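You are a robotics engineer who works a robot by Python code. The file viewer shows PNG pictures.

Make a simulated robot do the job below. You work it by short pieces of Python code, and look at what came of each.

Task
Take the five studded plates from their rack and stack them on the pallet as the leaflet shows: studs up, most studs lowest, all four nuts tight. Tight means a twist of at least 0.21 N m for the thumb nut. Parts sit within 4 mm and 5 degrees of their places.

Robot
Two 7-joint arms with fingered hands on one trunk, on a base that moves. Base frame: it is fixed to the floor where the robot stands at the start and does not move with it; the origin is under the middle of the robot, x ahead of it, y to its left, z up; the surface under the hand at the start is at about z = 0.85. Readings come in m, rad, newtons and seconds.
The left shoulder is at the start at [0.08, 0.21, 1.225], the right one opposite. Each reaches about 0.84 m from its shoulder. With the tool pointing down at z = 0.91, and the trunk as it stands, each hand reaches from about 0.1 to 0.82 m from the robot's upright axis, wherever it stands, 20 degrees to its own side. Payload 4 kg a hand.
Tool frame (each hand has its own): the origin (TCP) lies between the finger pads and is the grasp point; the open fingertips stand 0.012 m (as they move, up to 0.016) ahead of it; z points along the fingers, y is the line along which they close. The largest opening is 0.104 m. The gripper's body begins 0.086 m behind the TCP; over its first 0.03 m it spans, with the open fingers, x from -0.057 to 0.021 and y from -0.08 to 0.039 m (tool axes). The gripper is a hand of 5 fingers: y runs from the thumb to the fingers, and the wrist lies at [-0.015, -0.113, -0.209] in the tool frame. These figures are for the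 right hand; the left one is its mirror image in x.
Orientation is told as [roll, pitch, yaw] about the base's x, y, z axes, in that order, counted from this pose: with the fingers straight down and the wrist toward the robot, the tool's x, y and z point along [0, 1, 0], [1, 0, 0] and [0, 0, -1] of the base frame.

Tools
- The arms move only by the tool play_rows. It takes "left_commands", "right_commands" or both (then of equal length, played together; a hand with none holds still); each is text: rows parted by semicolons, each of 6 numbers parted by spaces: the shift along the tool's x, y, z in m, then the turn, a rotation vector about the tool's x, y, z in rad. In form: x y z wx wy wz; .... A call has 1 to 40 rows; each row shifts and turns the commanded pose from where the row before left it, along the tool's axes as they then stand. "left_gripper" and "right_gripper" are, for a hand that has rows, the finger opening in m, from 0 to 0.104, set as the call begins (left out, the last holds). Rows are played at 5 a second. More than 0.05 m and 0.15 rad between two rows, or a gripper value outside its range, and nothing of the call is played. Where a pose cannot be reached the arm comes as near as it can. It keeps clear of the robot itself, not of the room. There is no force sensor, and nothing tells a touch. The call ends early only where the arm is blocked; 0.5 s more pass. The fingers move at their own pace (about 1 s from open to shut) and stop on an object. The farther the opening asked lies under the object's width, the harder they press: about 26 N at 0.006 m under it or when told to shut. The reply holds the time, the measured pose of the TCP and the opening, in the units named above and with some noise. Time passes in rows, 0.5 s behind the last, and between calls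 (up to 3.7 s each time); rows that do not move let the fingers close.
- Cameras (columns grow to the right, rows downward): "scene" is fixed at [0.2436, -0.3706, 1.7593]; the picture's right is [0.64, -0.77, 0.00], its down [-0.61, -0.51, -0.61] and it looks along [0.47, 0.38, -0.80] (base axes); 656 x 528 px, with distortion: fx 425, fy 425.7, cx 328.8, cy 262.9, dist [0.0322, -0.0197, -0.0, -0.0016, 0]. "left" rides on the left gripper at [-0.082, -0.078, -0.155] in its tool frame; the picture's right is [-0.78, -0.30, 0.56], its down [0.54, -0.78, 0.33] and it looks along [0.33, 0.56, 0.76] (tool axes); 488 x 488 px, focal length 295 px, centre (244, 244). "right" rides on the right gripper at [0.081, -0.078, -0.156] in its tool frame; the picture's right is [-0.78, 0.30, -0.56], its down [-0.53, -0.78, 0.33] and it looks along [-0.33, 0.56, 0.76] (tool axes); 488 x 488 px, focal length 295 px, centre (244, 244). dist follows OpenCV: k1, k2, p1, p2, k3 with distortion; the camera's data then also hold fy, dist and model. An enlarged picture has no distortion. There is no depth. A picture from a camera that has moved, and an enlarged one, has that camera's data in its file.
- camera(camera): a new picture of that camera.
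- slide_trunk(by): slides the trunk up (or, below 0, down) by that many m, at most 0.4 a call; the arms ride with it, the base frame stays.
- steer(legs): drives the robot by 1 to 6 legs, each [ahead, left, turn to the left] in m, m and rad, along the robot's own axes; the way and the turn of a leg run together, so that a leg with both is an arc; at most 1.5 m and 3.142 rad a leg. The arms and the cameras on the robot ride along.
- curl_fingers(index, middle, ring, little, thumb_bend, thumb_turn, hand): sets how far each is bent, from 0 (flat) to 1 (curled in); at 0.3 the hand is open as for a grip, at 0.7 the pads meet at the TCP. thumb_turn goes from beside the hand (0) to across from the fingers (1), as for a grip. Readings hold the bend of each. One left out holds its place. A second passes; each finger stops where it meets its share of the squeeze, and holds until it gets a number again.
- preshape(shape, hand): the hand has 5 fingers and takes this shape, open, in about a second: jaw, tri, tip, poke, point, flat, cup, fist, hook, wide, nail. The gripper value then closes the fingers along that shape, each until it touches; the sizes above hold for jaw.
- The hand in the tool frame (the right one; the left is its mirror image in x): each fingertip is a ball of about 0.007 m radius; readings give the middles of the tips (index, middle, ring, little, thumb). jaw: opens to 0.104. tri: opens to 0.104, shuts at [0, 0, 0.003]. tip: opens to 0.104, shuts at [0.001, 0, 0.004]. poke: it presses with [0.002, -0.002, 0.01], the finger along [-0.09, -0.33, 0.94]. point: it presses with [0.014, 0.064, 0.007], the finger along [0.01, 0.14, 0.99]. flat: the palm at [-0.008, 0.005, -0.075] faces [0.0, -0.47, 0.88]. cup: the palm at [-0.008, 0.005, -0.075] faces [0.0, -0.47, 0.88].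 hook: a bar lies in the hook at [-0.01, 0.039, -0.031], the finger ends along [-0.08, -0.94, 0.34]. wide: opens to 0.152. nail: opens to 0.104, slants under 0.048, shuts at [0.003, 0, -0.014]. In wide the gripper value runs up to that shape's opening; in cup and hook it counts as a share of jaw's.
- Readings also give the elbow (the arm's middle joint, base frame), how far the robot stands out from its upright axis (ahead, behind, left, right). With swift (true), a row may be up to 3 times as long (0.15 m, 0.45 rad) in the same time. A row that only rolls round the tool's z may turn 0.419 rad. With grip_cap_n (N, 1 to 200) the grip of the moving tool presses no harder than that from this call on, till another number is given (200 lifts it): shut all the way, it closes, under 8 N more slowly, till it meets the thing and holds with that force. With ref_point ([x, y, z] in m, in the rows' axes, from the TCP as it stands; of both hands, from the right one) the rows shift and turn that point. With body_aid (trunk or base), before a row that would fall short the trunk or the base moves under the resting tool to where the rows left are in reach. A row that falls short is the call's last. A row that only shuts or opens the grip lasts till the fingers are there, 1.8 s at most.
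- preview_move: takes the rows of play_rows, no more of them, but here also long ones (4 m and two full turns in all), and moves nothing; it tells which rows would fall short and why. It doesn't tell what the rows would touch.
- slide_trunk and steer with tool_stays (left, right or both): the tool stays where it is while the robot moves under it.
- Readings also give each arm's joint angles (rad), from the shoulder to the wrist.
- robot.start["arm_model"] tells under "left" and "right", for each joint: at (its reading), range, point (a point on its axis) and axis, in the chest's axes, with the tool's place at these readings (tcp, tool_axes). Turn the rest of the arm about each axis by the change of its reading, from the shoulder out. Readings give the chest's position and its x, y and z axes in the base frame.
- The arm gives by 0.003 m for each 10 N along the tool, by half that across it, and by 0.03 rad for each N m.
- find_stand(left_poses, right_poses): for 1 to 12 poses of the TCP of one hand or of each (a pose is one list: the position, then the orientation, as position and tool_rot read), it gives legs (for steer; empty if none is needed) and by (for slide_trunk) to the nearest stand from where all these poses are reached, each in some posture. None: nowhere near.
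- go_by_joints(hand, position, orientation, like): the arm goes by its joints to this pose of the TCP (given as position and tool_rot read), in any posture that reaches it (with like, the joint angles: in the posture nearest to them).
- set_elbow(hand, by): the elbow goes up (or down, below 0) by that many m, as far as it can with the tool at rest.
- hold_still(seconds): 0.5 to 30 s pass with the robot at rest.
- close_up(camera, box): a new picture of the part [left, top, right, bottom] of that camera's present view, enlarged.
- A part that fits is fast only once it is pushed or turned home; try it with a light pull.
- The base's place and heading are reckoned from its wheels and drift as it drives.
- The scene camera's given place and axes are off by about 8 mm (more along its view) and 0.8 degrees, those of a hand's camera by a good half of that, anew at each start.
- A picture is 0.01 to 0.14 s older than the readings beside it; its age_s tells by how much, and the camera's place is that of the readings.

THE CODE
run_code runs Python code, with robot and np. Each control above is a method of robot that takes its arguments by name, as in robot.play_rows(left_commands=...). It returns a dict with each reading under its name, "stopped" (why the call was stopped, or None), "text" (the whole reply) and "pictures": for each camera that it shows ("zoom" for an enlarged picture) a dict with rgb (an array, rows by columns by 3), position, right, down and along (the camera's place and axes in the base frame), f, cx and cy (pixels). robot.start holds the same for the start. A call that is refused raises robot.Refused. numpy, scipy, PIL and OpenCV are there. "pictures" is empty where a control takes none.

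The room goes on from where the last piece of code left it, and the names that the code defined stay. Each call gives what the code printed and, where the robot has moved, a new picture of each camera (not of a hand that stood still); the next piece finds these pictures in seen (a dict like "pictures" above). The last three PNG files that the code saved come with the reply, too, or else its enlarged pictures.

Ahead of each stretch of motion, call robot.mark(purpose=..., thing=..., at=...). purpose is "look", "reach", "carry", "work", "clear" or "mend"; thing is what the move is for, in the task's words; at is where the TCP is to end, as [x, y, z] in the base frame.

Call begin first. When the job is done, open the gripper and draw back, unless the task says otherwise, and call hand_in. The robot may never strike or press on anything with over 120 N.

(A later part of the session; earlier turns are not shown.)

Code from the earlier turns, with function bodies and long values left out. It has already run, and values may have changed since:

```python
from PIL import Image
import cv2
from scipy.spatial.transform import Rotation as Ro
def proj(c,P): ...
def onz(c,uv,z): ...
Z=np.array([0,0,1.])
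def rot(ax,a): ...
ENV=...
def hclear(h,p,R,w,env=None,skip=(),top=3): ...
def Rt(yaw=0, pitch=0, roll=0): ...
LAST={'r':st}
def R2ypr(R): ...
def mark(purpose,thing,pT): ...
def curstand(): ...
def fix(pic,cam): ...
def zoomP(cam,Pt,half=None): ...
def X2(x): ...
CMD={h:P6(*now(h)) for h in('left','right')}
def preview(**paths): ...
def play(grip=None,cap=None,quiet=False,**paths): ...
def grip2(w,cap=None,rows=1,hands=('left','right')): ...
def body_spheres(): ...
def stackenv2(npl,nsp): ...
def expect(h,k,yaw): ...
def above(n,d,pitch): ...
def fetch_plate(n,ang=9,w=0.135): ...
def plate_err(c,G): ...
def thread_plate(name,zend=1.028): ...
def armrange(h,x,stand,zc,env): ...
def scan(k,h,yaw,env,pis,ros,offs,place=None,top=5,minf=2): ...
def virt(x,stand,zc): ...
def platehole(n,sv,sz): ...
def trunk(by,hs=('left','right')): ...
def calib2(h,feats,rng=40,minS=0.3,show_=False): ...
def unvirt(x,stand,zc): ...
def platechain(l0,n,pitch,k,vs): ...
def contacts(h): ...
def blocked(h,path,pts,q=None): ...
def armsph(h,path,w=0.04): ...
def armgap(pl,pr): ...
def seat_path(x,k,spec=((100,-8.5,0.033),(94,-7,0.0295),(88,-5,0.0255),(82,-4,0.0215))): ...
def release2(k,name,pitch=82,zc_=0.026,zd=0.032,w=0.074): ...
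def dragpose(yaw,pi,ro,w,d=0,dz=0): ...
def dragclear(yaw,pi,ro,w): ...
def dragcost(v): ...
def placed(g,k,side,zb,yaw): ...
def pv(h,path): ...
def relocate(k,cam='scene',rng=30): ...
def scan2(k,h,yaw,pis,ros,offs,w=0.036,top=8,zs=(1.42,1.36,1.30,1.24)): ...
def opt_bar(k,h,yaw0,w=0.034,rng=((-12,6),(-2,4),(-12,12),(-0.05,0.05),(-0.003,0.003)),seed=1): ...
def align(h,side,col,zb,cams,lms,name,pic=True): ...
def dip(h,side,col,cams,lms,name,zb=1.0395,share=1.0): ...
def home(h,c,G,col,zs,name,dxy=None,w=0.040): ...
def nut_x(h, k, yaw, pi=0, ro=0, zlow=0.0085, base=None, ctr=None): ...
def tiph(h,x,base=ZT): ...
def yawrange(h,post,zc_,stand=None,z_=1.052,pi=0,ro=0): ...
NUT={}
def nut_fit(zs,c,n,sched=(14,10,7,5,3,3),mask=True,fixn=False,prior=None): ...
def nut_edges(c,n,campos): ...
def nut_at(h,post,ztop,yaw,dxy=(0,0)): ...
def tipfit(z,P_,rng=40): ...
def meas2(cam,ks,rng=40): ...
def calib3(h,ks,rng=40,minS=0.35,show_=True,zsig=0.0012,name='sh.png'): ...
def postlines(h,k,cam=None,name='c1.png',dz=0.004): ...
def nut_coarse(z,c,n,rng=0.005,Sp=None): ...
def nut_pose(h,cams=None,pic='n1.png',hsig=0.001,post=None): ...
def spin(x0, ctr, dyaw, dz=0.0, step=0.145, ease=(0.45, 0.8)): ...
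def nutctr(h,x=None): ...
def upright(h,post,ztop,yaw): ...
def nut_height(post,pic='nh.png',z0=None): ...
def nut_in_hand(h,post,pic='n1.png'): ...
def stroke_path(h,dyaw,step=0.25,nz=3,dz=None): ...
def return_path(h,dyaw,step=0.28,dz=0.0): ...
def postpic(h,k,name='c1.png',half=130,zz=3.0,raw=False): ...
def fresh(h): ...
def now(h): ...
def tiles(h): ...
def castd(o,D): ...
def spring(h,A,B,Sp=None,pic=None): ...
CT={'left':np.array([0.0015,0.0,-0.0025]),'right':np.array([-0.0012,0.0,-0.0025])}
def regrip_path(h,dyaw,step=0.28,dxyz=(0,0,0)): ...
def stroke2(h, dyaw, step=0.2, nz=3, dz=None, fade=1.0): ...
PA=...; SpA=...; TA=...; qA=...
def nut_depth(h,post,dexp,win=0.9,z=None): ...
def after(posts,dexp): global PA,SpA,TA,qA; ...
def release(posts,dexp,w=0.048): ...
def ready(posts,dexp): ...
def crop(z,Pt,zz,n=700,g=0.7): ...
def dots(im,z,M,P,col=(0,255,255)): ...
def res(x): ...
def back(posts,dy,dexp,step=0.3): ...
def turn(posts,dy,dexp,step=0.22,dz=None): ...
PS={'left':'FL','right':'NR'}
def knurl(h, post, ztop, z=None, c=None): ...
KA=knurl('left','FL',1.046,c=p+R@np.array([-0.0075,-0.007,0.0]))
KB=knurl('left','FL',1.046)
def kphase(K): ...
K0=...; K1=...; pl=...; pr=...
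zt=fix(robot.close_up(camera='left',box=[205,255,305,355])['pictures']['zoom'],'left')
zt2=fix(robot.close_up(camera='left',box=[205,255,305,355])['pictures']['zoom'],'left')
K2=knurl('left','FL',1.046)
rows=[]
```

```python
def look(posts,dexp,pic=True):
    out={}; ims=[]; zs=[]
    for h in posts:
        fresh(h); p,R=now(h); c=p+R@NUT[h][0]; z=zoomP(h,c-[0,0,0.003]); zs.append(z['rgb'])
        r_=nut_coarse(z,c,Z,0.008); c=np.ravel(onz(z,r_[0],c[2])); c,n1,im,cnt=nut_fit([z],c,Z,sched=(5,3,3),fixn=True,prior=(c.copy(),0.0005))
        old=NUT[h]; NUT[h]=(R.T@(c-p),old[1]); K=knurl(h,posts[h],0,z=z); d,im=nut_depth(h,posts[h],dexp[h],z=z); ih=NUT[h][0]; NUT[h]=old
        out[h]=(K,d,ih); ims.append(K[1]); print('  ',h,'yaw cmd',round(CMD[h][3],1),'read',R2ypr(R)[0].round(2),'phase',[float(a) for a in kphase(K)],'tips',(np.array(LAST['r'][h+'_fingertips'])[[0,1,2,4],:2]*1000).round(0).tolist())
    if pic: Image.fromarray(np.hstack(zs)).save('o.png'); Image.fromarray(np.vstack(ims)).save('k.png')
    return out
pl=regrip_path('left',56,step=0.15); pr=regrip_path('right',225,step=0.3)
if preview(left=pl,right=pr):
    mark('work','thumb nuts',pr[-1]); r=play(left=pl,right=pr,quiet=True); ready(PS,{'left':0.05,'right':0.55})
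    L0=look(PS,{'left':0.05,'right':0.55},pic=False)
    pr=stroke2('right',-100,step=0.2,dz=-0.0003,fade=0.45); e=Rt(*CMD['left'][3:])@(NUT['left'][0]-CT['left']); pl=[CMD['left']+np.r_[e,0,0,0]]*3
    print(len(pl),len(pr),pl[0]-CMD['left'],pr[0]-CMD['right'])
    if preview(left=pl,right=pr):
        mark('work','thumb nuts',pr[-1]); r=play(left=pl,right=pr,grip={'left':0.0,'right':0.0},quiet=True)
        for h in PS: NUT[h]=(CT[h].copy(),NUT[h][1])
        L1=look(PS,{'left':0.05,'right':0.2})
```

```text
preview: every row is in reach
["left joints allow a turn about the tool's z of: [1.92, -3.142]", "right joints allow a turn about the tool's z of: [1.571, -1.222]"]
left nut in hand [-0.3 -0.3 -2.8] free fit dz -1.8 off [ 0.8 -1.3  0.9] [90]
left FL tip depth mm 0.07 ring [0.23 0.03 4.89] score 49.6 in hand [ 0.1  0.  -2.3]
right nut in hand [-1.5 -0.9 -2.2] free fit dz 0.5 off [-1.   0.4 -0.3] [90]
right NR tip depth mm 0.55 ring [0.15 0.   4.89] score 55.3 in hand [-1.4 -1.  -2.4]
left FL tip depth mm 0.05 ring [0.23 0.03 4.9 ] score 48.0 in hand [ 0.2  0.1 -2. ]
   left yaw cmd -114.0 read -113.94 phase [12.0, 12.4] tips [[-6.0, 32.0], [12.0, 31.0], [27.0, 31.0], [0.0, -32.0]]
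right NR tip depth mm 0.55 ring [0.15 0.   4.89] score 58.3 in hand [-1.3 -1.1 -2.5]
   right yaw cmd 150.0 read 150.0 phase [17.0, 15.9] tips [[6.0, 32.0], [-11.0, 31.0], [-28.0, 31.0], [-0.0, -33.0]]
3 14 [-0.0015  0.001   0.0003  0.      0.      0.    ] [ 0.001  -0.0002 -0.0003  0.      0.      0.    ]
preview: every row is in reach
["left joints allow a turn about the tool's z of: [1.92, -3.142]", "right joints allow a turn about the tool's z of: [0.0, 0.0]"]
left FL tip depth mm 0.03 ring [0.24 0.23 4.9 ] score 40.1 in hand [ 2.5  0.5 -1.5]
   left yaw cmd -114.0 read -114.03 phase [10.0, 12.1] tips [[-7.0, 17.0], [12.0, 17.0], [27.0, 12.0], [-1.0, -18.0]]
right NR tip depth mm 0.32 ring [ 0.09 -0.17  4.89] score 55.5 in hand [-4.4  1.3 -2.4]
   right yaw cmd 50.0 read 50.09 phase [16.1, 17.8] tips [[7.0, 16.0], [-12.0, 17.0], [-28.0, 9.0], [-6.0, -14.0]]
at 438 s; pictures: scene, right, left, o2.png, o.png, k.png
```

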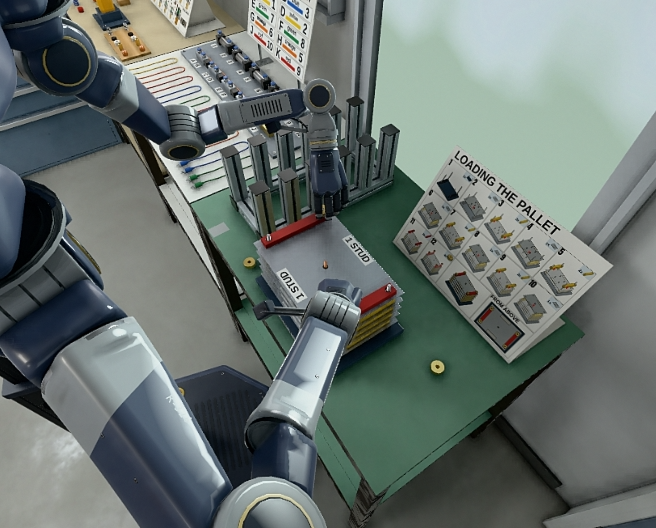

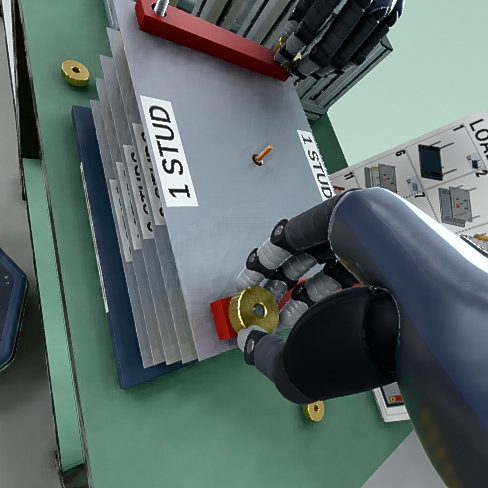

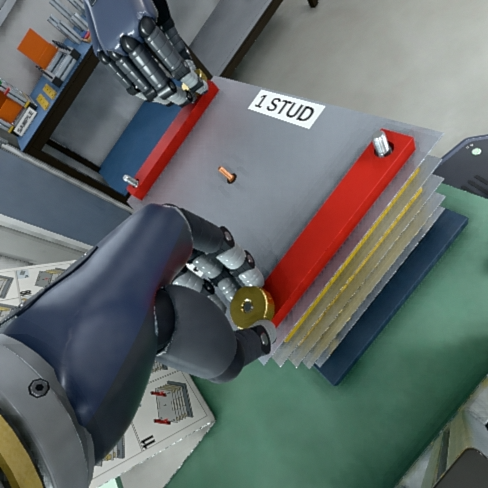

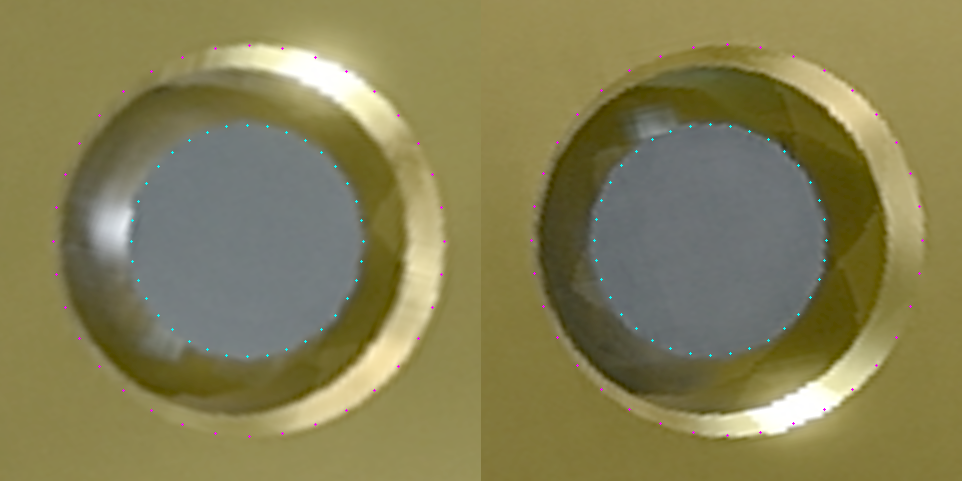

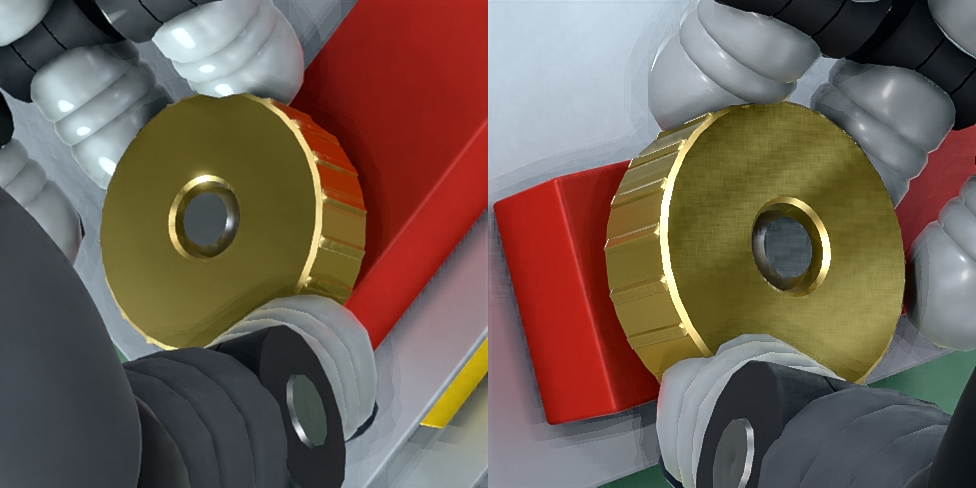

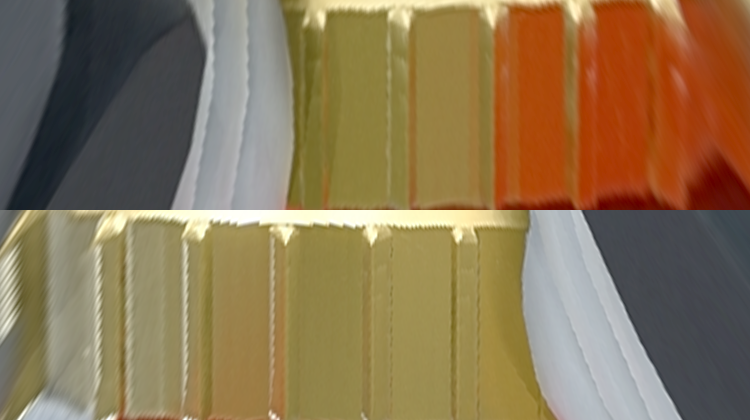

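```python
def toptex(h,z=None):
    p,R=now(h); c=p+R@NUT[h][0]; z=zoomP(h,c-[0,0,0.003]) if z is None else z
    r_=nut_coarse(z,c,Z,0.008); c=np.ravel(onz(z,r_[0],c[2])); c,n1,im,cnt=nut_fit([z],c,Z,sched=(5,3,3),fixn=True,prior=(c.copy(),0.0005))
    g=np.arange(-200,201)*0.000075; G=c+g[None,:,None]*np.array([1,0,0])-g[:,None,None]*np.array([0,1,0]); uv=proj(z,G.reshape(-1,3)).reshape(401,401,2).astype(np.float32)
    return cv2.remap(z['rgb'],uv[...,0],uv[...,1],cv2.INTER_CUBIC)
def steps(dy,n=3):
    P={}
    for h,d in dy.items():
        x=CMD[h].copy(); ctr=(x[:3]+Rt(*x[3:])@CT[h])[:2]; P[h]=[np.r_[ctr+(rot(Z,np.radians(d*s))@np.r_[x[:2]-ctr,0])[:2],x[2],x[3]+d*s,0,0] for s in(0.25,0.7,1.0)]
    mark('work','thumb nuts',P[h][-1]); return play(**P,quiet=True)
T1={h:toptex(h) for h in PS}
steps({'left':-14,'right':-8})
L2=look(PS,{'left':0.05,'right':0.25}); T2={h:toptex(h) for h in PS}
def hp(im): g=im.astype(np.float32).mean(2); return np.clip(128+12*(cv2.GaussianBlur(g,(0,0),0.8)-cv2.GaussianBlur(g,(0,0),6)),0,255).astype(np.uint8)
Image.fromarray(np.vstack([np.hstack([hp(T[h]) for h in PS]) for T in(T1,T2)])).save('t.png')
```

```text
["left joints allow a turn about the tool's z of: [1.745, -3.316]", "right joints allow a turn about the tool's z of: [2.967, -0.175]"]
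left FL tip depth mm 0.07 ring [0.21 0.13 4.88] score 56.0 in hand [ 1.5  0.9 -1.4]
   left yaw cmd -128.0 read -127.57 phase [15.1, 11.3] tips [[-4.0, 20.0], [12.0, 18.0], [27.0, 12.0], [-3.0, -17.0]]
right NR tip depth mm 0.35 ring [ 0.06 -0.1   4.89] score 34.2 in hand [-4.4  0.9 -2.5]
   right yaw cmd 42.0 read 42.33 phase [9.0, 10.3] tips [[6.0, 15.0], [-13.0, 16.0], [-28.0, 9.0], [-6.0, -14.0]]
at 439 s; pictures: scene, right, left, o.png, k.png, t.png
```

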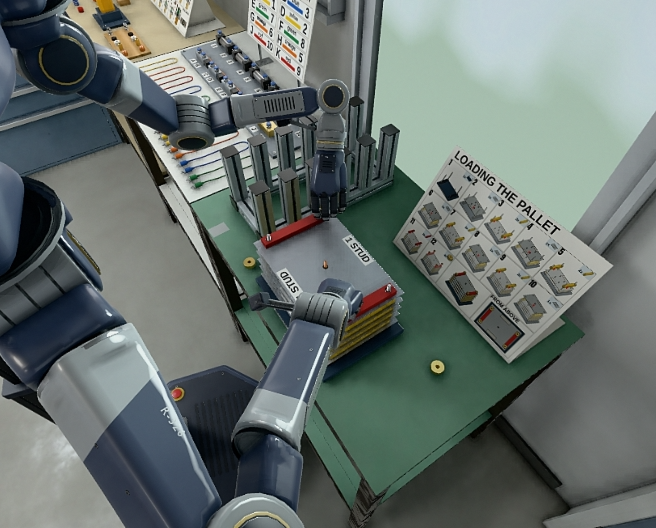

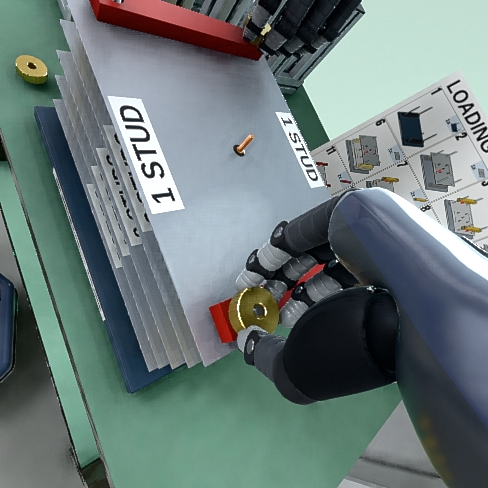

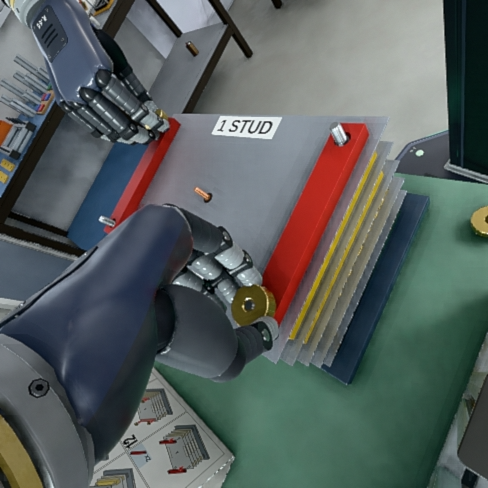

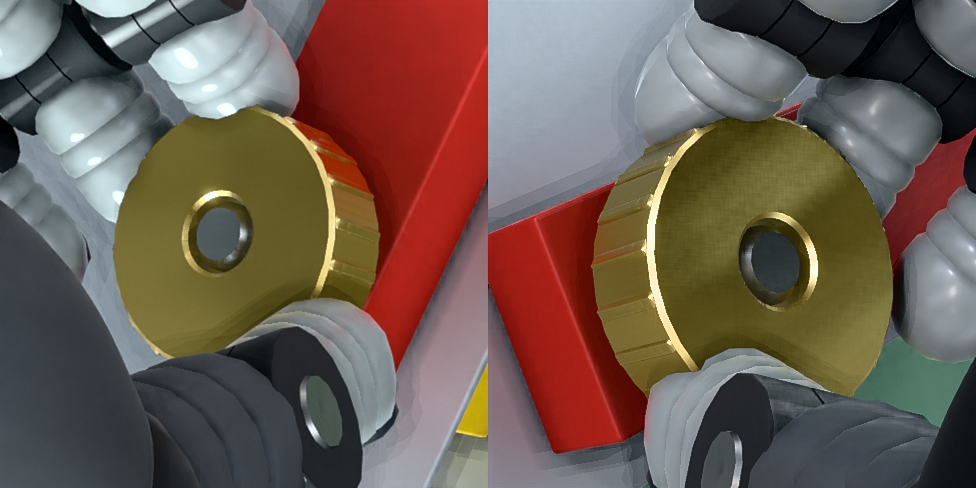

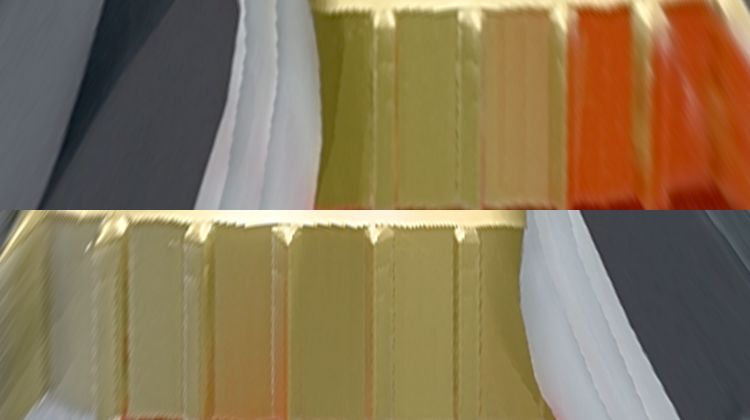

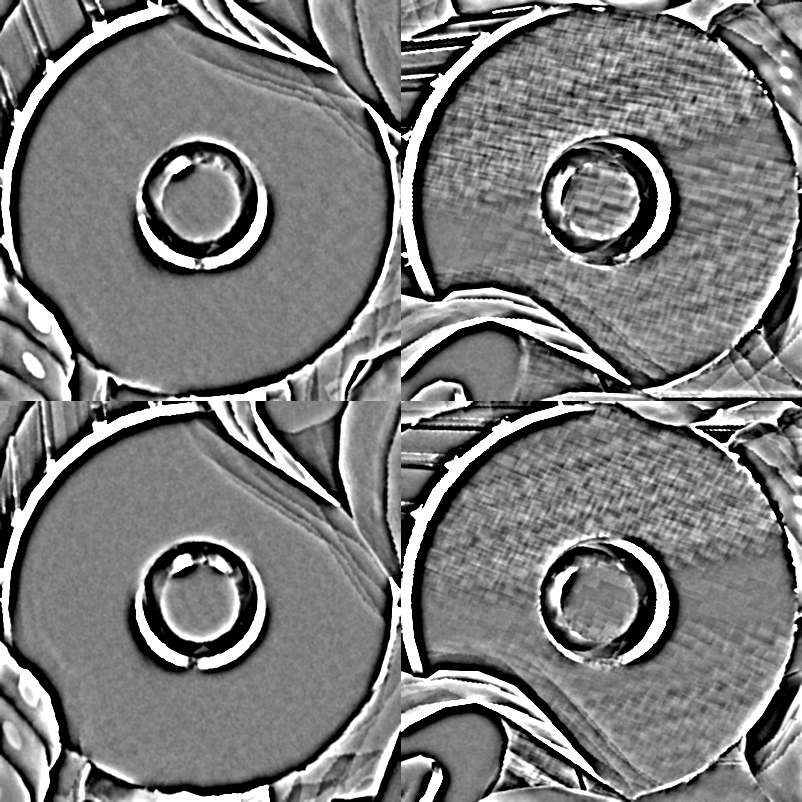

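```python
x=CMD['left'].copy(); ctr=(x[:3]+Rt(*x[3:])@CT['left'])[:2]; d=-10
pl=[np.r_[ctr+(rot(Z,np.radians(d*s))@np.r_[x[:2]-ctr,0])[:2],x[2],x[3]+d*s,0,0] for s in(0.25,0.7,1.0)]
pr=regrip_path('right',12,step=0.15); NUT['right']=(CT['right'].copy(),NUT['right'][1])
mark('work','thumb nuts',pl[-1]); play(left=pl,right=[CMD['right'].copy()]+pr,grip={'right':0.042},quiet=True)
L3=look(PS,{'left':0.05,'right':0.3})
```

```text
["left joints allow a turn about the tool's z of: [1.571, -3.491]", "right joints allow a turn about the tool's z of: [0.0, -2.967]"]
left FL tip depth mm 0.13 ring [ 0.33 -0.07  4.9 ] score 38.2 in hand [ 0.4  0.3 -1.5]
   left yaw cmd -138.0 read -137.25 phase [11.9, 13.4] tips [[-6.0, 19.0], [11.0, 17.0], [27.0, 12.0], [-3.0, -17.0]]
right NR tip depth mm 0.36 ring [0.16 0.   4.88] score 59.1 in hand [-0.  -0.  -2.5]
   right yaw cmd 54.0 read 53.92 phase [9.9, 10.2] tips [[6.0, 28.0], [-11.0, 28.0], [-28.0, 29.0], [-1.0, -29.0]]
at 440 s; pictures: scene, right, left, o.png, k.png
```

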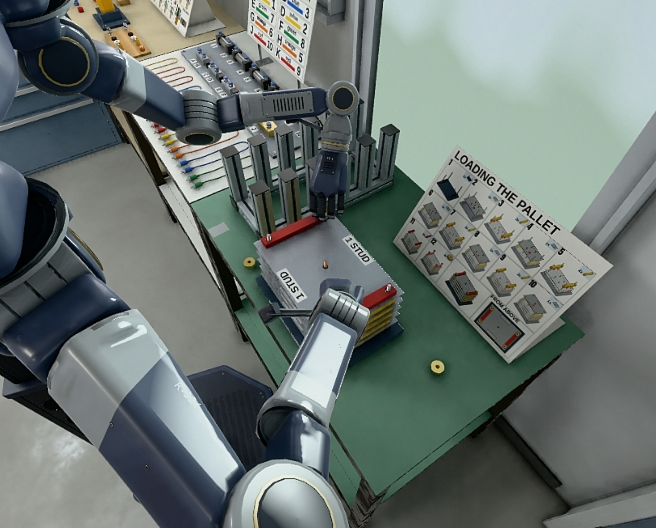

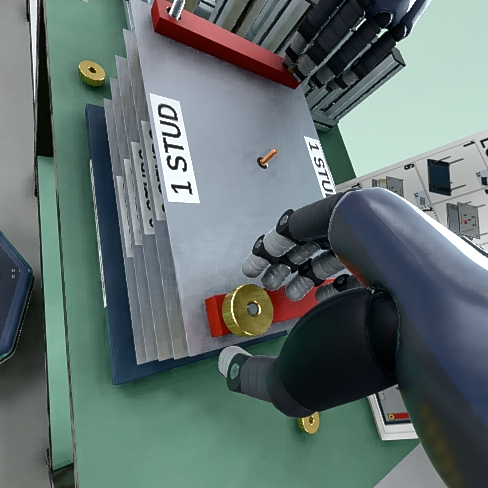

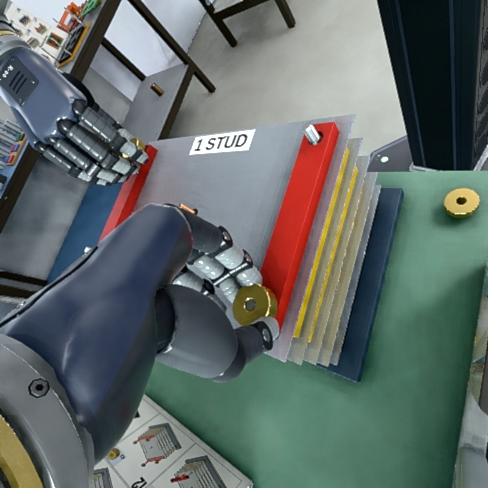

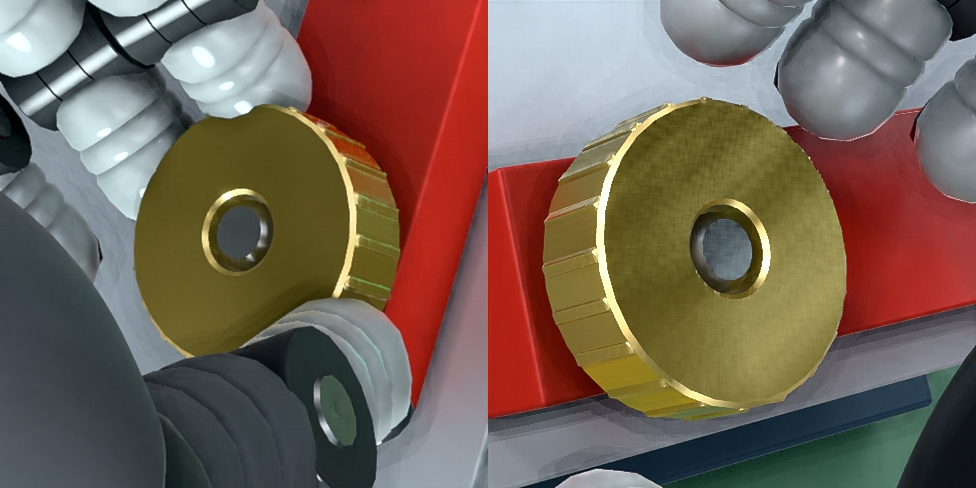

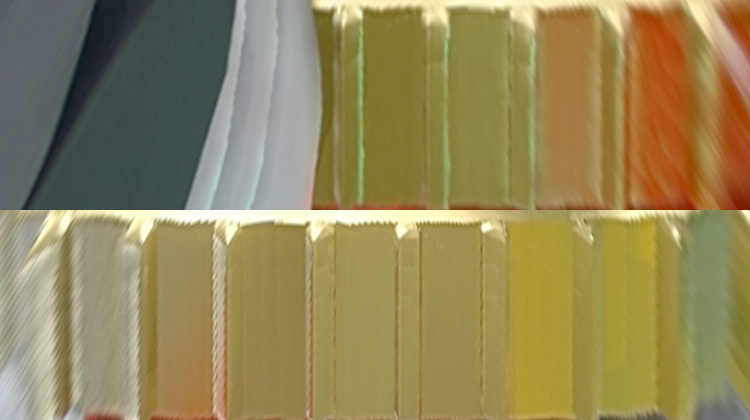

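```python
def snap(hs):
    global TA,SpA,qA,PA
    for h in hs: fresh(h)
    TA={h:tiles(h) for h in hs}; SpA=body_spheres(); qA={h:np.array(LAST['r'][h+'_joint angles']) for h in hs}; PA={h:now(h) for h in hs}
def sprung(hs):
    for h in hs:
        fresh(h); print(h,'reading moved',((now(h)[0]-PA[h][0])*1000).round(1),np.degrees(Ro.from_matrix(now(h)[1]@PA[h][1].T).as_rotvec()).round(2))
        spring(h,TA[h],tiles(h),np.vstack([SpA,body_spheres()]))
snap(['left'])
NUT['right']=(np.array([-0.0003,0,-0.0025]),NUT['right'][1])
pr=stroke2('right',-63,step=0.13,dz=-0.0002,fade=0.3); pl=[CMD['left'].copy()]*3
if preview(left=pl,right=pr):
    mark('work','thumb nuts',pr[-1]); play(left=pl,right=pr,grip={'left':0.048,'right':0.0},quiet=True); sprung(['left'])
    NUT['right']=(CT['right'].copy(),NUT['right'][1])
    L4=look(PS,{'left':0.05,'right':0.15})
```

```text
preview: every row is in reach
["left joints allow a turn about the tool's z of: [1.571, -3.491]", "right joints allow a turn about the tool's z of: [0.698, -0.873]"]
left reading moved [-0.8  1.8  0. ] [ 0.04  0.11 -0.44]
left moved mm [-1.85  1.8  -0.61] turned deg [ 0.064  0.139 -0.529] n 88 med res 0.1 -> twist N m 0.308
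left FL tip depth mm 0.31 ring [ 0.43 -0.1   4.84] score 32.6 in hand [ 3.2  0.4 -1.8]
   left yaw cmd -138.0 read -137.69 phase [13.4, 12.4] tips [[-6.0, 31.0], [11.0, 31.0], [27.0, 32.0], [-1.0, -32.0]]
right NR tip depth mm 0.83 ring [0.54 0.53 4.76] score 8.2 in hand [-11.   -3.5  -3.4]
   right yaw cmd -9.0 read -8.41 phase [12.6, 5.8] tips [[8.0, 8.0], [-11.0, 14.0], [-27.0, 3.0], [11.0, 5.0]]
at 445 s; pictures: scene, right, left, o.png, k.png
```

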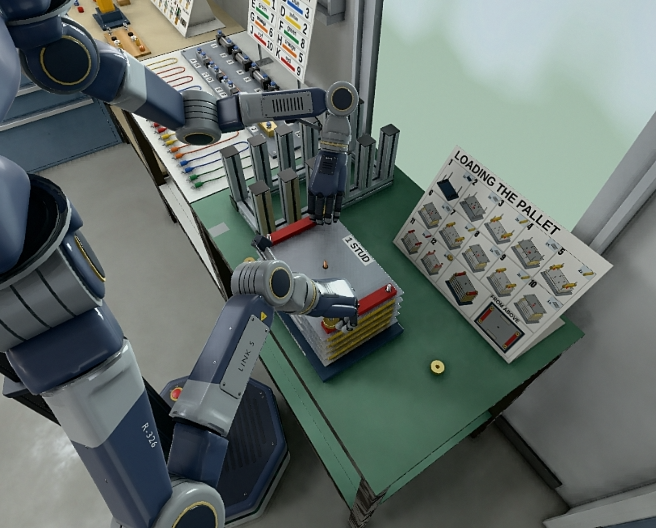

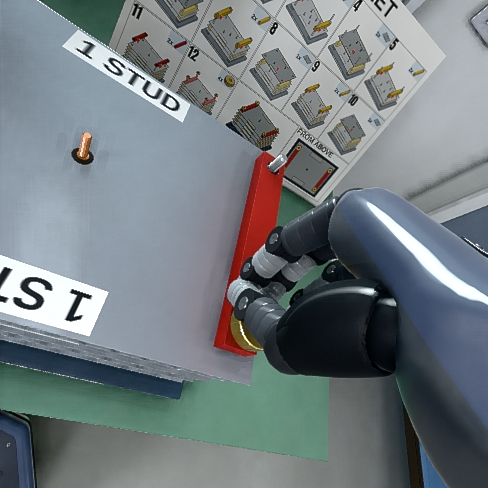

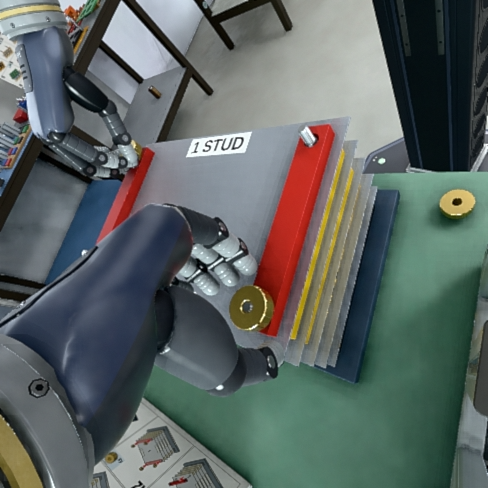

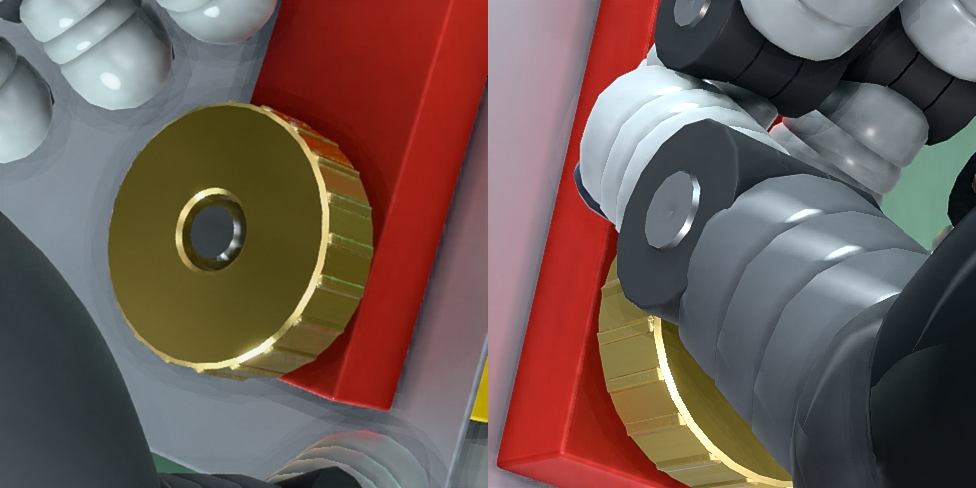

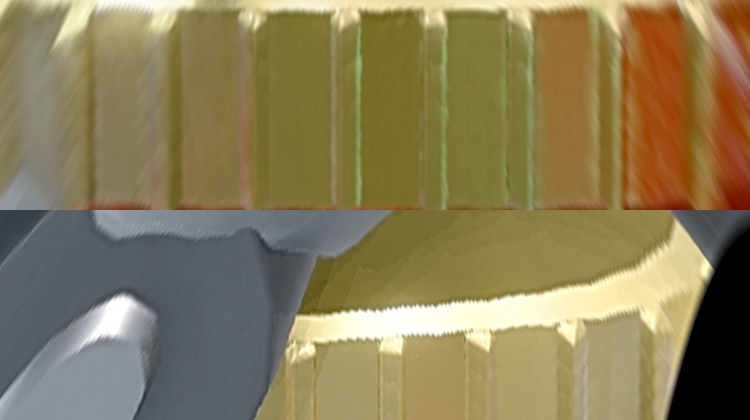

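```python
h='right'; print(((now(h)[0]-CMD[h][:3])*1000).round(1))
NUT[h]=(CT[h].copy(),NUT[h][1])
x=CMD[h].copy(); pr=[x.copy()]*3+regrip_path(h,12,step=0.12)
mark('mend','thumb nut',pr[-1]); play(right=pr,grip={h:0.048},quiet=True)
ready({h:'NR'},{h:0.2}); L5=look({h:'NR'},{h:0.2})
for yaw in range(-90,121,15):
    x=nut_x('left','N1',yaw,0,0,zlow=0.0103); print(yaw,hclear('left',*X2(x),0.046,skip=('N1','table','table2'),top=2),armrange('left',x,curstand()[0],1.447,ENV))
for yaw in range(-90,121,15):
    x=nut_x('right','N4',yaw,0,0,zlow=0.0103); print(yaw,hclear('right',*X2(x),0.046,skip=('N4','table','table2'),top=2),armrange('right',x,curstand()[0],1.447,ENV))
```

```text
[9.  7.4 6. ]
["right joints allow a turn about the tool's z of: [2.269, -0.698]"]
right nut in hand [-2.6 -0.4 -2.8] free fit dz 0.5 off [ 0.3  1.3 -0.2] [90]
right NR tip depth mm 0.44 ring [ 0.24 -0.02  4.91] score 48.8 in hand [-2.5 -0.5 -3. ]
right NR tip depth mm 0.42 ring [ 0.26 -0.07  4.9 ] score 48.9 in hand [-2.4 -0.6 -3.1]
   right yaw cmd 3.0 read 2.91 phase [17.1, 16.2] tips [[7.0, 31.0], [-11.0, 30.0], [-28.0, 32.0], [-0.0, -32.0]]
-90 [(0.0063, 'upR0', 'wrist'), (0.0123, 'pallet', 'middle')] (0.432, 0.75, (0.0271, 'upR0'), (0.0271, 'upR0'))
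-75 [(0.0136, 'upR0', 'palm'), (0.0158, 'pallet', 'middle')] (0.418, 0.8, (0.0499, 'upR0'), (0.0499, 'upR0'))
-60 [(0.0128, 'upR0', 'palm'), (0.0177, 'pallet', 'index')] (0.406, 0.79, (0.0722, 'upR0'), (0.0722, 'upR0'))
-45 [(0.0078, 'upR0', 'palm'), (0.0169, 'railR', 'little')] (0.395, 0.69, (0.0932, 'upR0'), (0.0932, 'upR0'))
-30 [(0.0057, 'railR', 'little'), (0.006, 'upR0', 'little')] (0.388, 0.62, (0.1122, 'upR0'), (0.1122, 'upR0'))
-15 [(0.0073, 'railR', 'little'), (0.008, 'railF', 'little')] (0.385, 0.58, (0.1202, 'pl4'), (0.1209, 'pl4'))
0 [(0.0075, 'upR0', 'ring'), (0.008, 'railR', 'ring')] (0.385, 0.59, (0.1075, 'pl4'), (0.1075, 'pl4'))
15 [(0.0094, 'upR0', 'middle'), (0.0097, 'railR', 'middle')] (0.39, 0.64, (0.0924, 'pl4'), (0.0924, 'pl4'))
30 [(0.0084, 'pl4', 'cam'), (0.0135, 'railR', 'middle')] (0.398, 0.72, (0.0762, 'pl4'), (0.0762, 'pl4'))
45 [(-0.0107, 'pl4', 'cam'), (-0.0004, 'barL', 'cam')] (0.409, 0.78, (0.0598, 'pl4'), (0.0598, 'pl4'))
60 [(-0.0158, 'barL', 'cam'), (-0.0107, 'pl4', 'cam')] (0.422, 0.77, (0.0423, 'pl4'), (0.0423, 'pl4'))
75 [(-0.0227, 'barL', 'cam'), (-0.0163, 'postNL', 'cam')] (0.436, 0.71, (0.024, 'pl4'), (0.024, 'pl4'))
90 [(-0.0262, 'pl4', 'wrist'), (-0.0227, 'barL', 'cam')] (0.45, 0.57, (0.0067, 'postNL'), (0.0067, 'postNL'))
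105 [(-0.0351, 'barL', 'wrist'), (-0.0323, 'postNL', 'wrist')] (0.463, 0.43, (-0.0105, 'postNL'), (-0.0105, 'postNL'))
120 [(-0.0408, 'barL', 'wrist'), (-0.04, 'postNL', 'wrist')] (0.473, 0.5, (-0.0132, 'postNL'), (-0.0132, 'postNL'))
-90 [(-0.004, 'pl4', 'wrist'), (-0.0029, 'postFR', 'wrist')] None
-75 [(-0.0072, 'postFR', 'wrist'), (-0.0009, 'barR', 'wrist')] None
-60 [(0.0073, 'postFR', 'wrist'), (0.0084, 'barR', 'wrist')] (0.588, 0.26, (0.0144, 'postFR'), (0.0144, 'postFR'))
-45 [(-0.0005, 'pl4', 'cam'), (0.0153, 'barR', 'cam')] (0.574, 0.44, (0.0317, 'barR'), (0.0317, 'barR'))
-30 [(-0.0065, 'pl4', 'cam'), (-0.0024, 'barR', 'cam')] (0.566, 0.52, (0.0437, 'postNR'), (0.0531, 'pl4'))
-15 [(0.0031, 'pl4', 'cam'), (0.0088, 'barR', 'cam')] (0.566, 0.52, (0.0587, 'postNR'), (0.0781, 'pl4'))
0 [(0.0207, 'pl4', 'cam'), (0.0274, 'barR', 'cam')] (0.573, 0.45, (0.0797, 'postNR'), (0.1054, 'pl4'))
15 [(0.0446, 'pl4', 'cam'), (0.0518, 'barR', 'cam')] (0.587, 0.28, (0.1052, 'postNR'), (0.1327, 'pl4'))
30 [(0.0728, 'pl4', 'cam'), (0.0802, 'barR', 'cam')] None
45 [(0.0769, 'pallet', 'index'), (0.089, 'pl0', 'index')] None
60 [(0.0708, 'pallet', 'index'), (0.082, 'pl0', 'index')] None
75 [(0.0677, 'pallet', 'index'), (0.0779, 'pl0', 'index')] None
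90 [(0.0615, 'pallet', 'middle'), (0.0702, 'pl0', 'middle')] None
105 [(0.0595, 'pallet', 'middle'), (0.0668, 'pl0', 'middle')] None
120 [(0.0574, 'pallet', 'ring'), (0.0651, 'pl0', 'ring')] None
at 448 s; pictures: scene, right, o2.png, o.png, k.png
```

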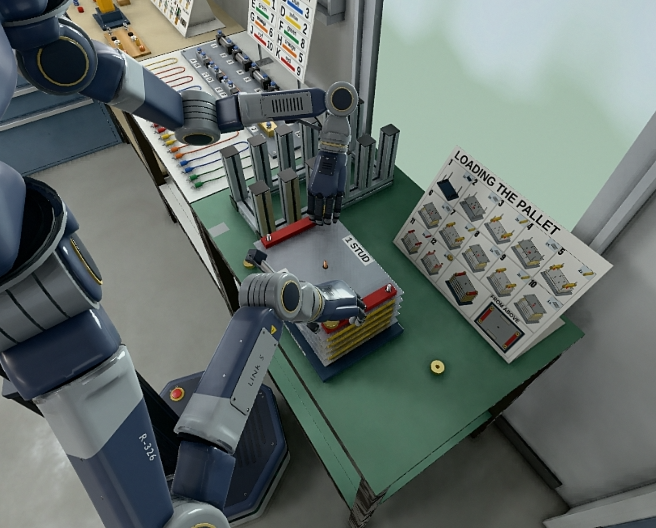

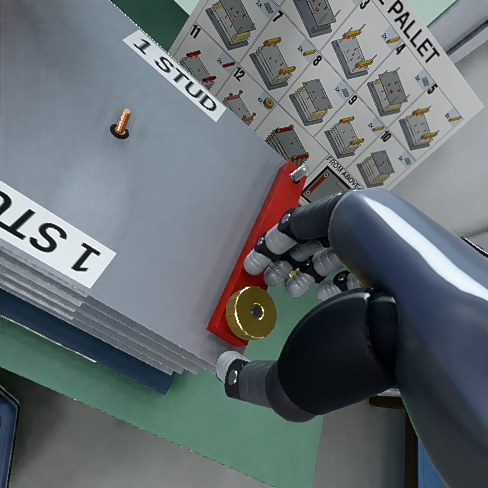

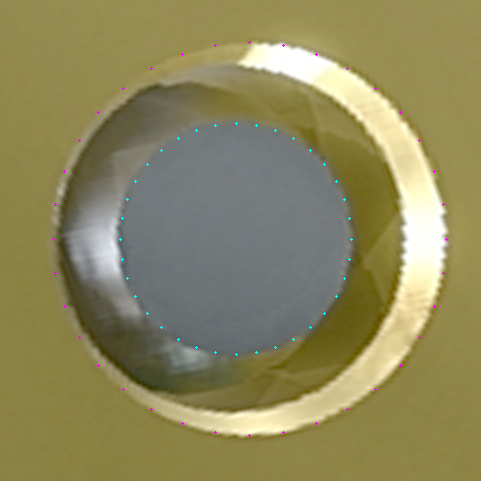

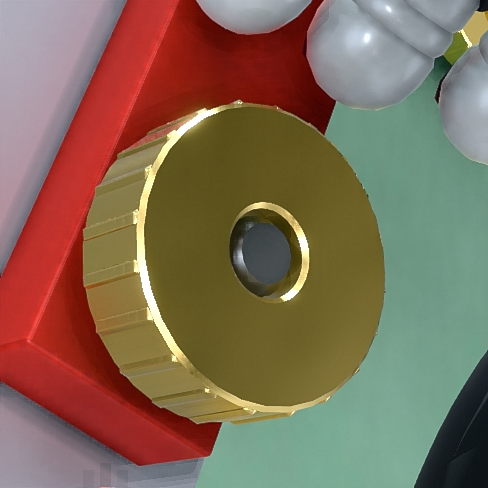

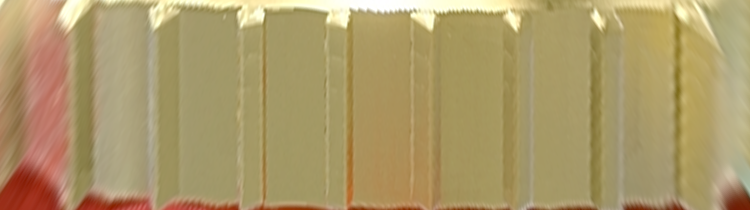

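```python
h='right'
pr=stroke2(h,-14,step=0.09,dz=0,fade=0.0,nz=4); print(len(pr))
mark('work','thumb nut',pr[-1]); play(right=pr,grip={h:0.0},quiet=True); NUT[h]=(CT[h].copy(),NUT[h][1])
L6=look({h:'NR'},{h:0.3})
```

```text
9
["right joints allow a turn about the tool's z of: [0.698, -1.047]"]
right NR tip depth mm 0.36 ring [0.3 0.1 4.9] score 33.7 in hand [-1.2 -0.1 -2.6]
   right yaw cmd -11.0 read -10.91 phase [16.2, 15.5] tips [[8.0, 18.0], [-11.0, 17.0], [-28.0, 13.0], [-1.0, -19.0]]
at 450 s; pictures: scene, right, o.png, k.png
```

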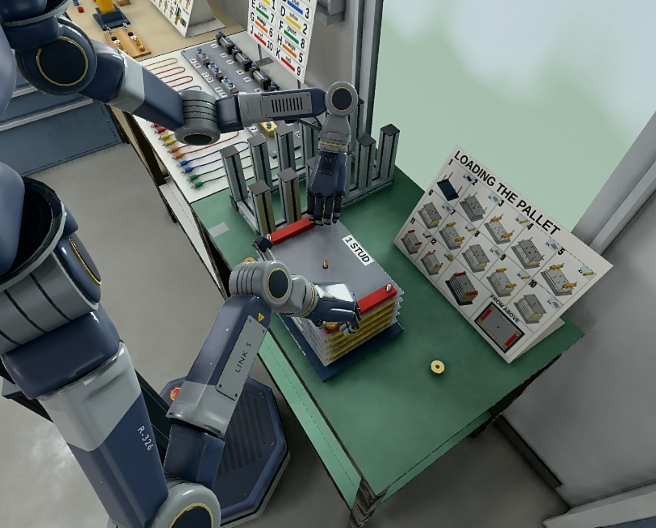

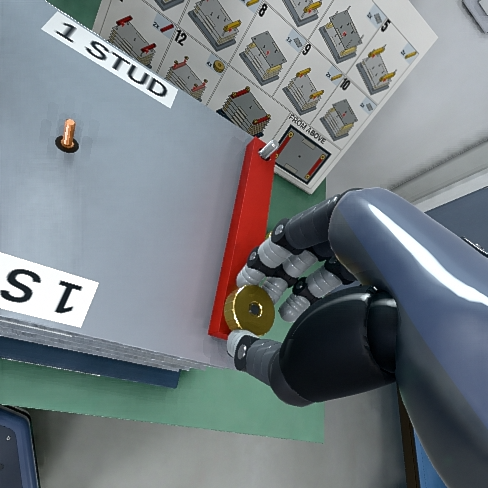

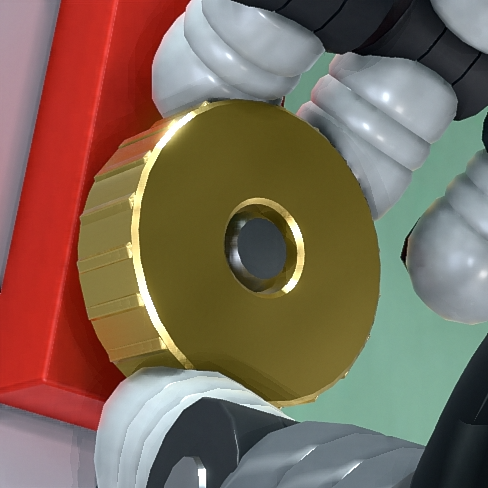

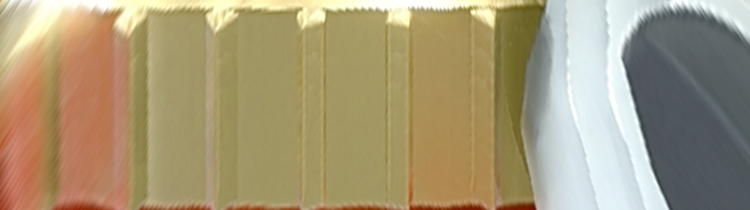

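```python
steps({'right':-12}); L7=look({h:'NR'},{h:0.3}); snap(['right'])
```

```text
["right joints allow a turn about the tool's z of: [0.873, -1.222]"]
right NR tip depth mm 0.44 ring [0.36 0.08 4.93] score 38.8 in hand [-3.1  0.4 -2.4]
   right yaw cmd -23.0 read -22.45 phase [15.6, 16.4] tips [[7.0, 17.0], [-11.0, 17.0], [-28.0, 13.0], [-6.0, -18.0]]
at 452 s; pictures: scene, right, o.png, k.png
```

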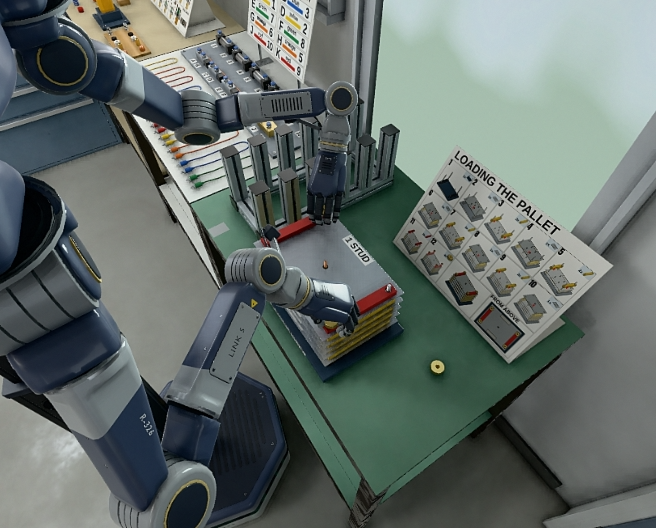

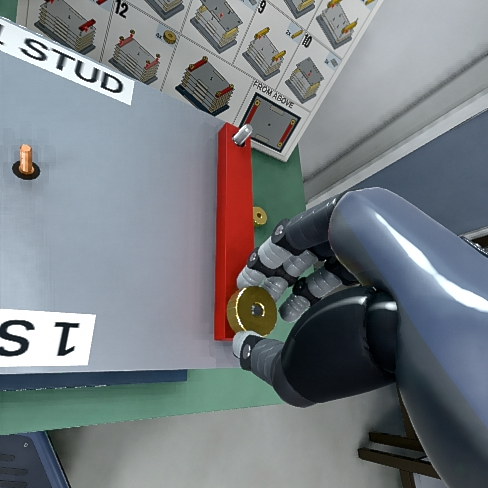

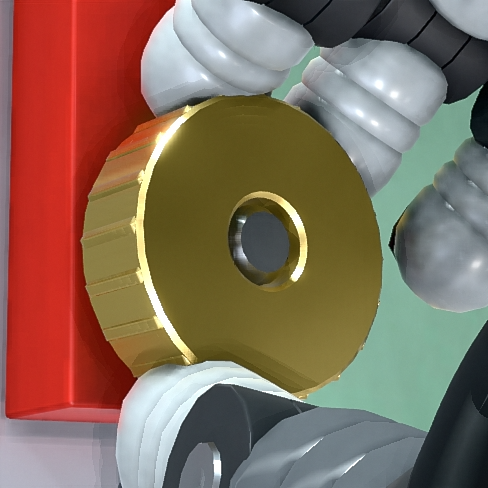

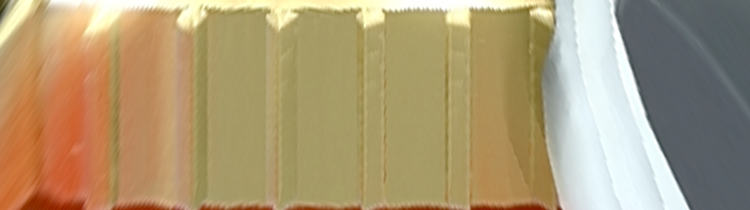

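```python
mark('clear','thumb nut',CMD['right']); grip2(0.046,hands=('right',)); sprung(['right']); ready({h:'NR'},{h:0.3}); L8=look({h:'NR'},{h:0.3})
print(ENV['N1'],ENV['N4'],ENV['pl4'],ENV['upR0'],ENV['railR'],ENV['railF'],ENV['leaflet'])
```

```text
right t 452.9 [0.56   0.0402 1.0442] [-22.92  -0.06  -0.11] w 0.0449 q [1.25, 0.49, -2.04, 1.99, -0.12, -1.41, 1.06] elbow [ 0.22 -0.11  1.19]
   tips [[0.0064, 0.0301, 0.0044], [-0.0103, 0.0304, 0.0043], [-0.0277, 0.0296, 0.0001], [-0.0418, 0.0321, -0.0115], [-0.0005, -0.0305, 0.003]]
right reading moved [ 1.6 -1.3  1.1] [-0.09  0.16 -0.36]
right moved mm [ 0.07 -2.21  0.36] turned deg [-0.072  0.094 -0.348] n 112 med res 0.06 -> twist N m 0.202
right nut in hand [-1.6 -0.  -1.3] free fit dz 1.2 off [ 0.3  0.9 -0.6] [91]
right NR tip depth mm 0.36 ring [0.18 0.03 4.91] score 50.2 in hand [-1.4 -0.3 -1.7]
right NR tip depth mm 0.4 ring [0.24 0.   4.94] score 52.2 in hand [-1.1 -0.4 -2. ]
   right yaw cmd -23.0 read -22.81 phase [16.0, 16.2] tips [[6.0, 30.0], [-10.0, 30.0], [-28.0, 30.0], [-0.0, -30.0]]
(array([0.5305, 0.3838, 0.8574]), array([[1., 0., 0.],
       [0., 1., 0.],
       [0., 0., 1.]]), array([0.015, 0.015, 0.008])) (array([ 0.7479, -0.1032,  0.8574]), array([[1., 0., 0.],
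       [0., 1., 0.],
       [0., 0., 1.]]), array([0.015, 0.015, 0.008])) (array([0.6303, 0.1665, 1.0184]), array([[1., 0., 0.],
       [0., 1., 0.],
       [0., 0., 1.]]), array([0.102, 0.145, 0.001])) (array([0.612 , 0.4335, 0.9477]), array([[1., 0., 0.],
       [0., 1., 0.],
       [0., 0., 1.]]), array([0.02  , 0.02  , 0.0983])) (array([0.8115, 0.4345, 0.8694]), array([[1., 0., 0.],
       [0., 1., 0.],
       [0., 0., 1.]]), array([0.2225, 0.021 , 0.02  ])) (array([0.6105, 0.515 , 0.8694]), array([[1., 0., 0.],
       [0., 1., 0.],
       [0., 0., 1.]]), array([0.0215, 0.095 , 0.02  ])) (array([0.979 , 0.028 , 0.9782]), array([[ 0.4992,  0.    , -0.8665],
       [ 0.    ,  1.    ,  0.    ],
       [ 0.8665,  0.    ,  0.4992]]), array([0.151, 0.211, 0.011]))
at 453 s; pictures: scene, right, o2.png, o.png, k.png
```

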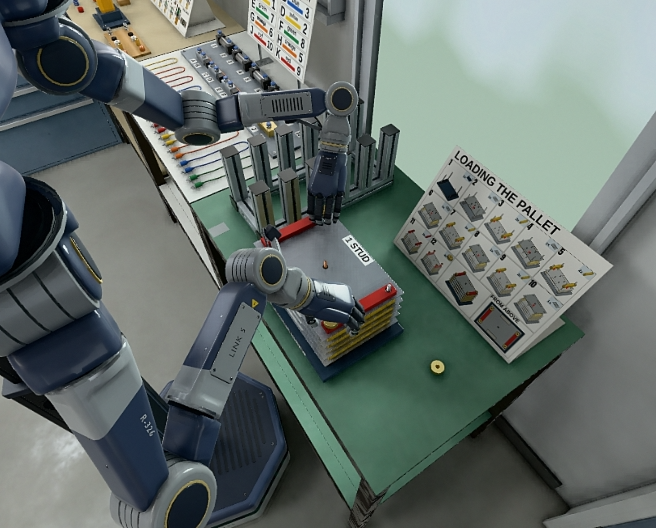

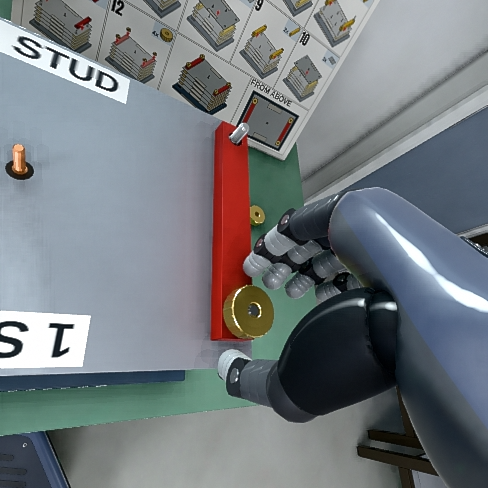

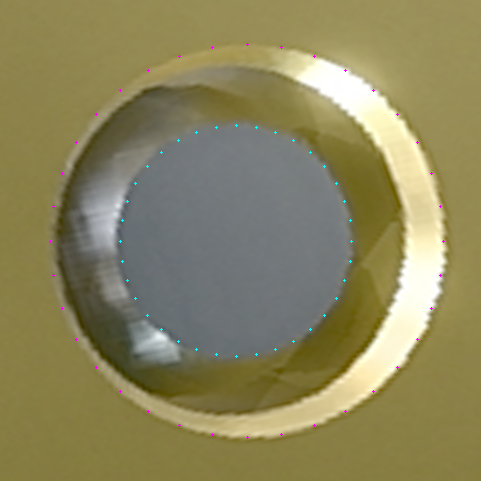

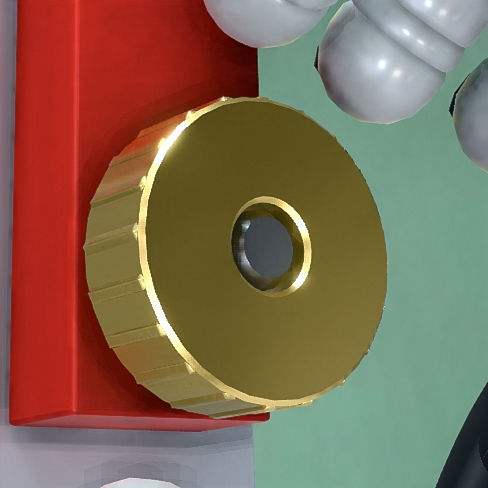

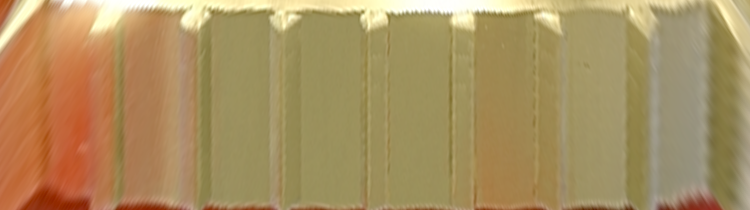

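```python
h='right'; R=Rt(*CMD[h][3:]); e=R@(np.array([-0.0013,-0.0003,-0.0019])-np.array([-0.0005,0,-0.003])); x=CMD[h]+np.r_[e,0,0,0]
mark('work','thumb nut',x); r=play(right=[x]*5,grip={h:0.0},cap=200,quiet=True); print(r['right_bend'],r['right_fingertips'],r['right_grip_width'])
L9=look({h:'NR'},{h:0.35})
```

```text
["right joints allow a turn about the tool's z of: [0.524, -1.222]"]
[0.61, 0.62, 0.67, 0.67, 0.6, 1.0] [[0.006, 0.0179, 0.0039], [-0.0113, 0.0163, 0.0047], [-0.0279, 0.0105, -0.0003], [-0.0429, 0.013, -0.0117], [-0.0008, -0.0191, 0.0027]] 0.0211
right NR tip depth mm 0.29 ring [ 0.15 -0.17  4.93] score 31.7 in hand [-0.7  0.3 -2.6]
   right yaw cmd -23.0 read -22.77 phase [16.4, 17.3] tips [[6.0, 18.0], [-11.0, 16.0], [-28.0, 10.0], [-1.0, -19.0]]
at 454 s; pictures: scene, right, o.png, k.png
```

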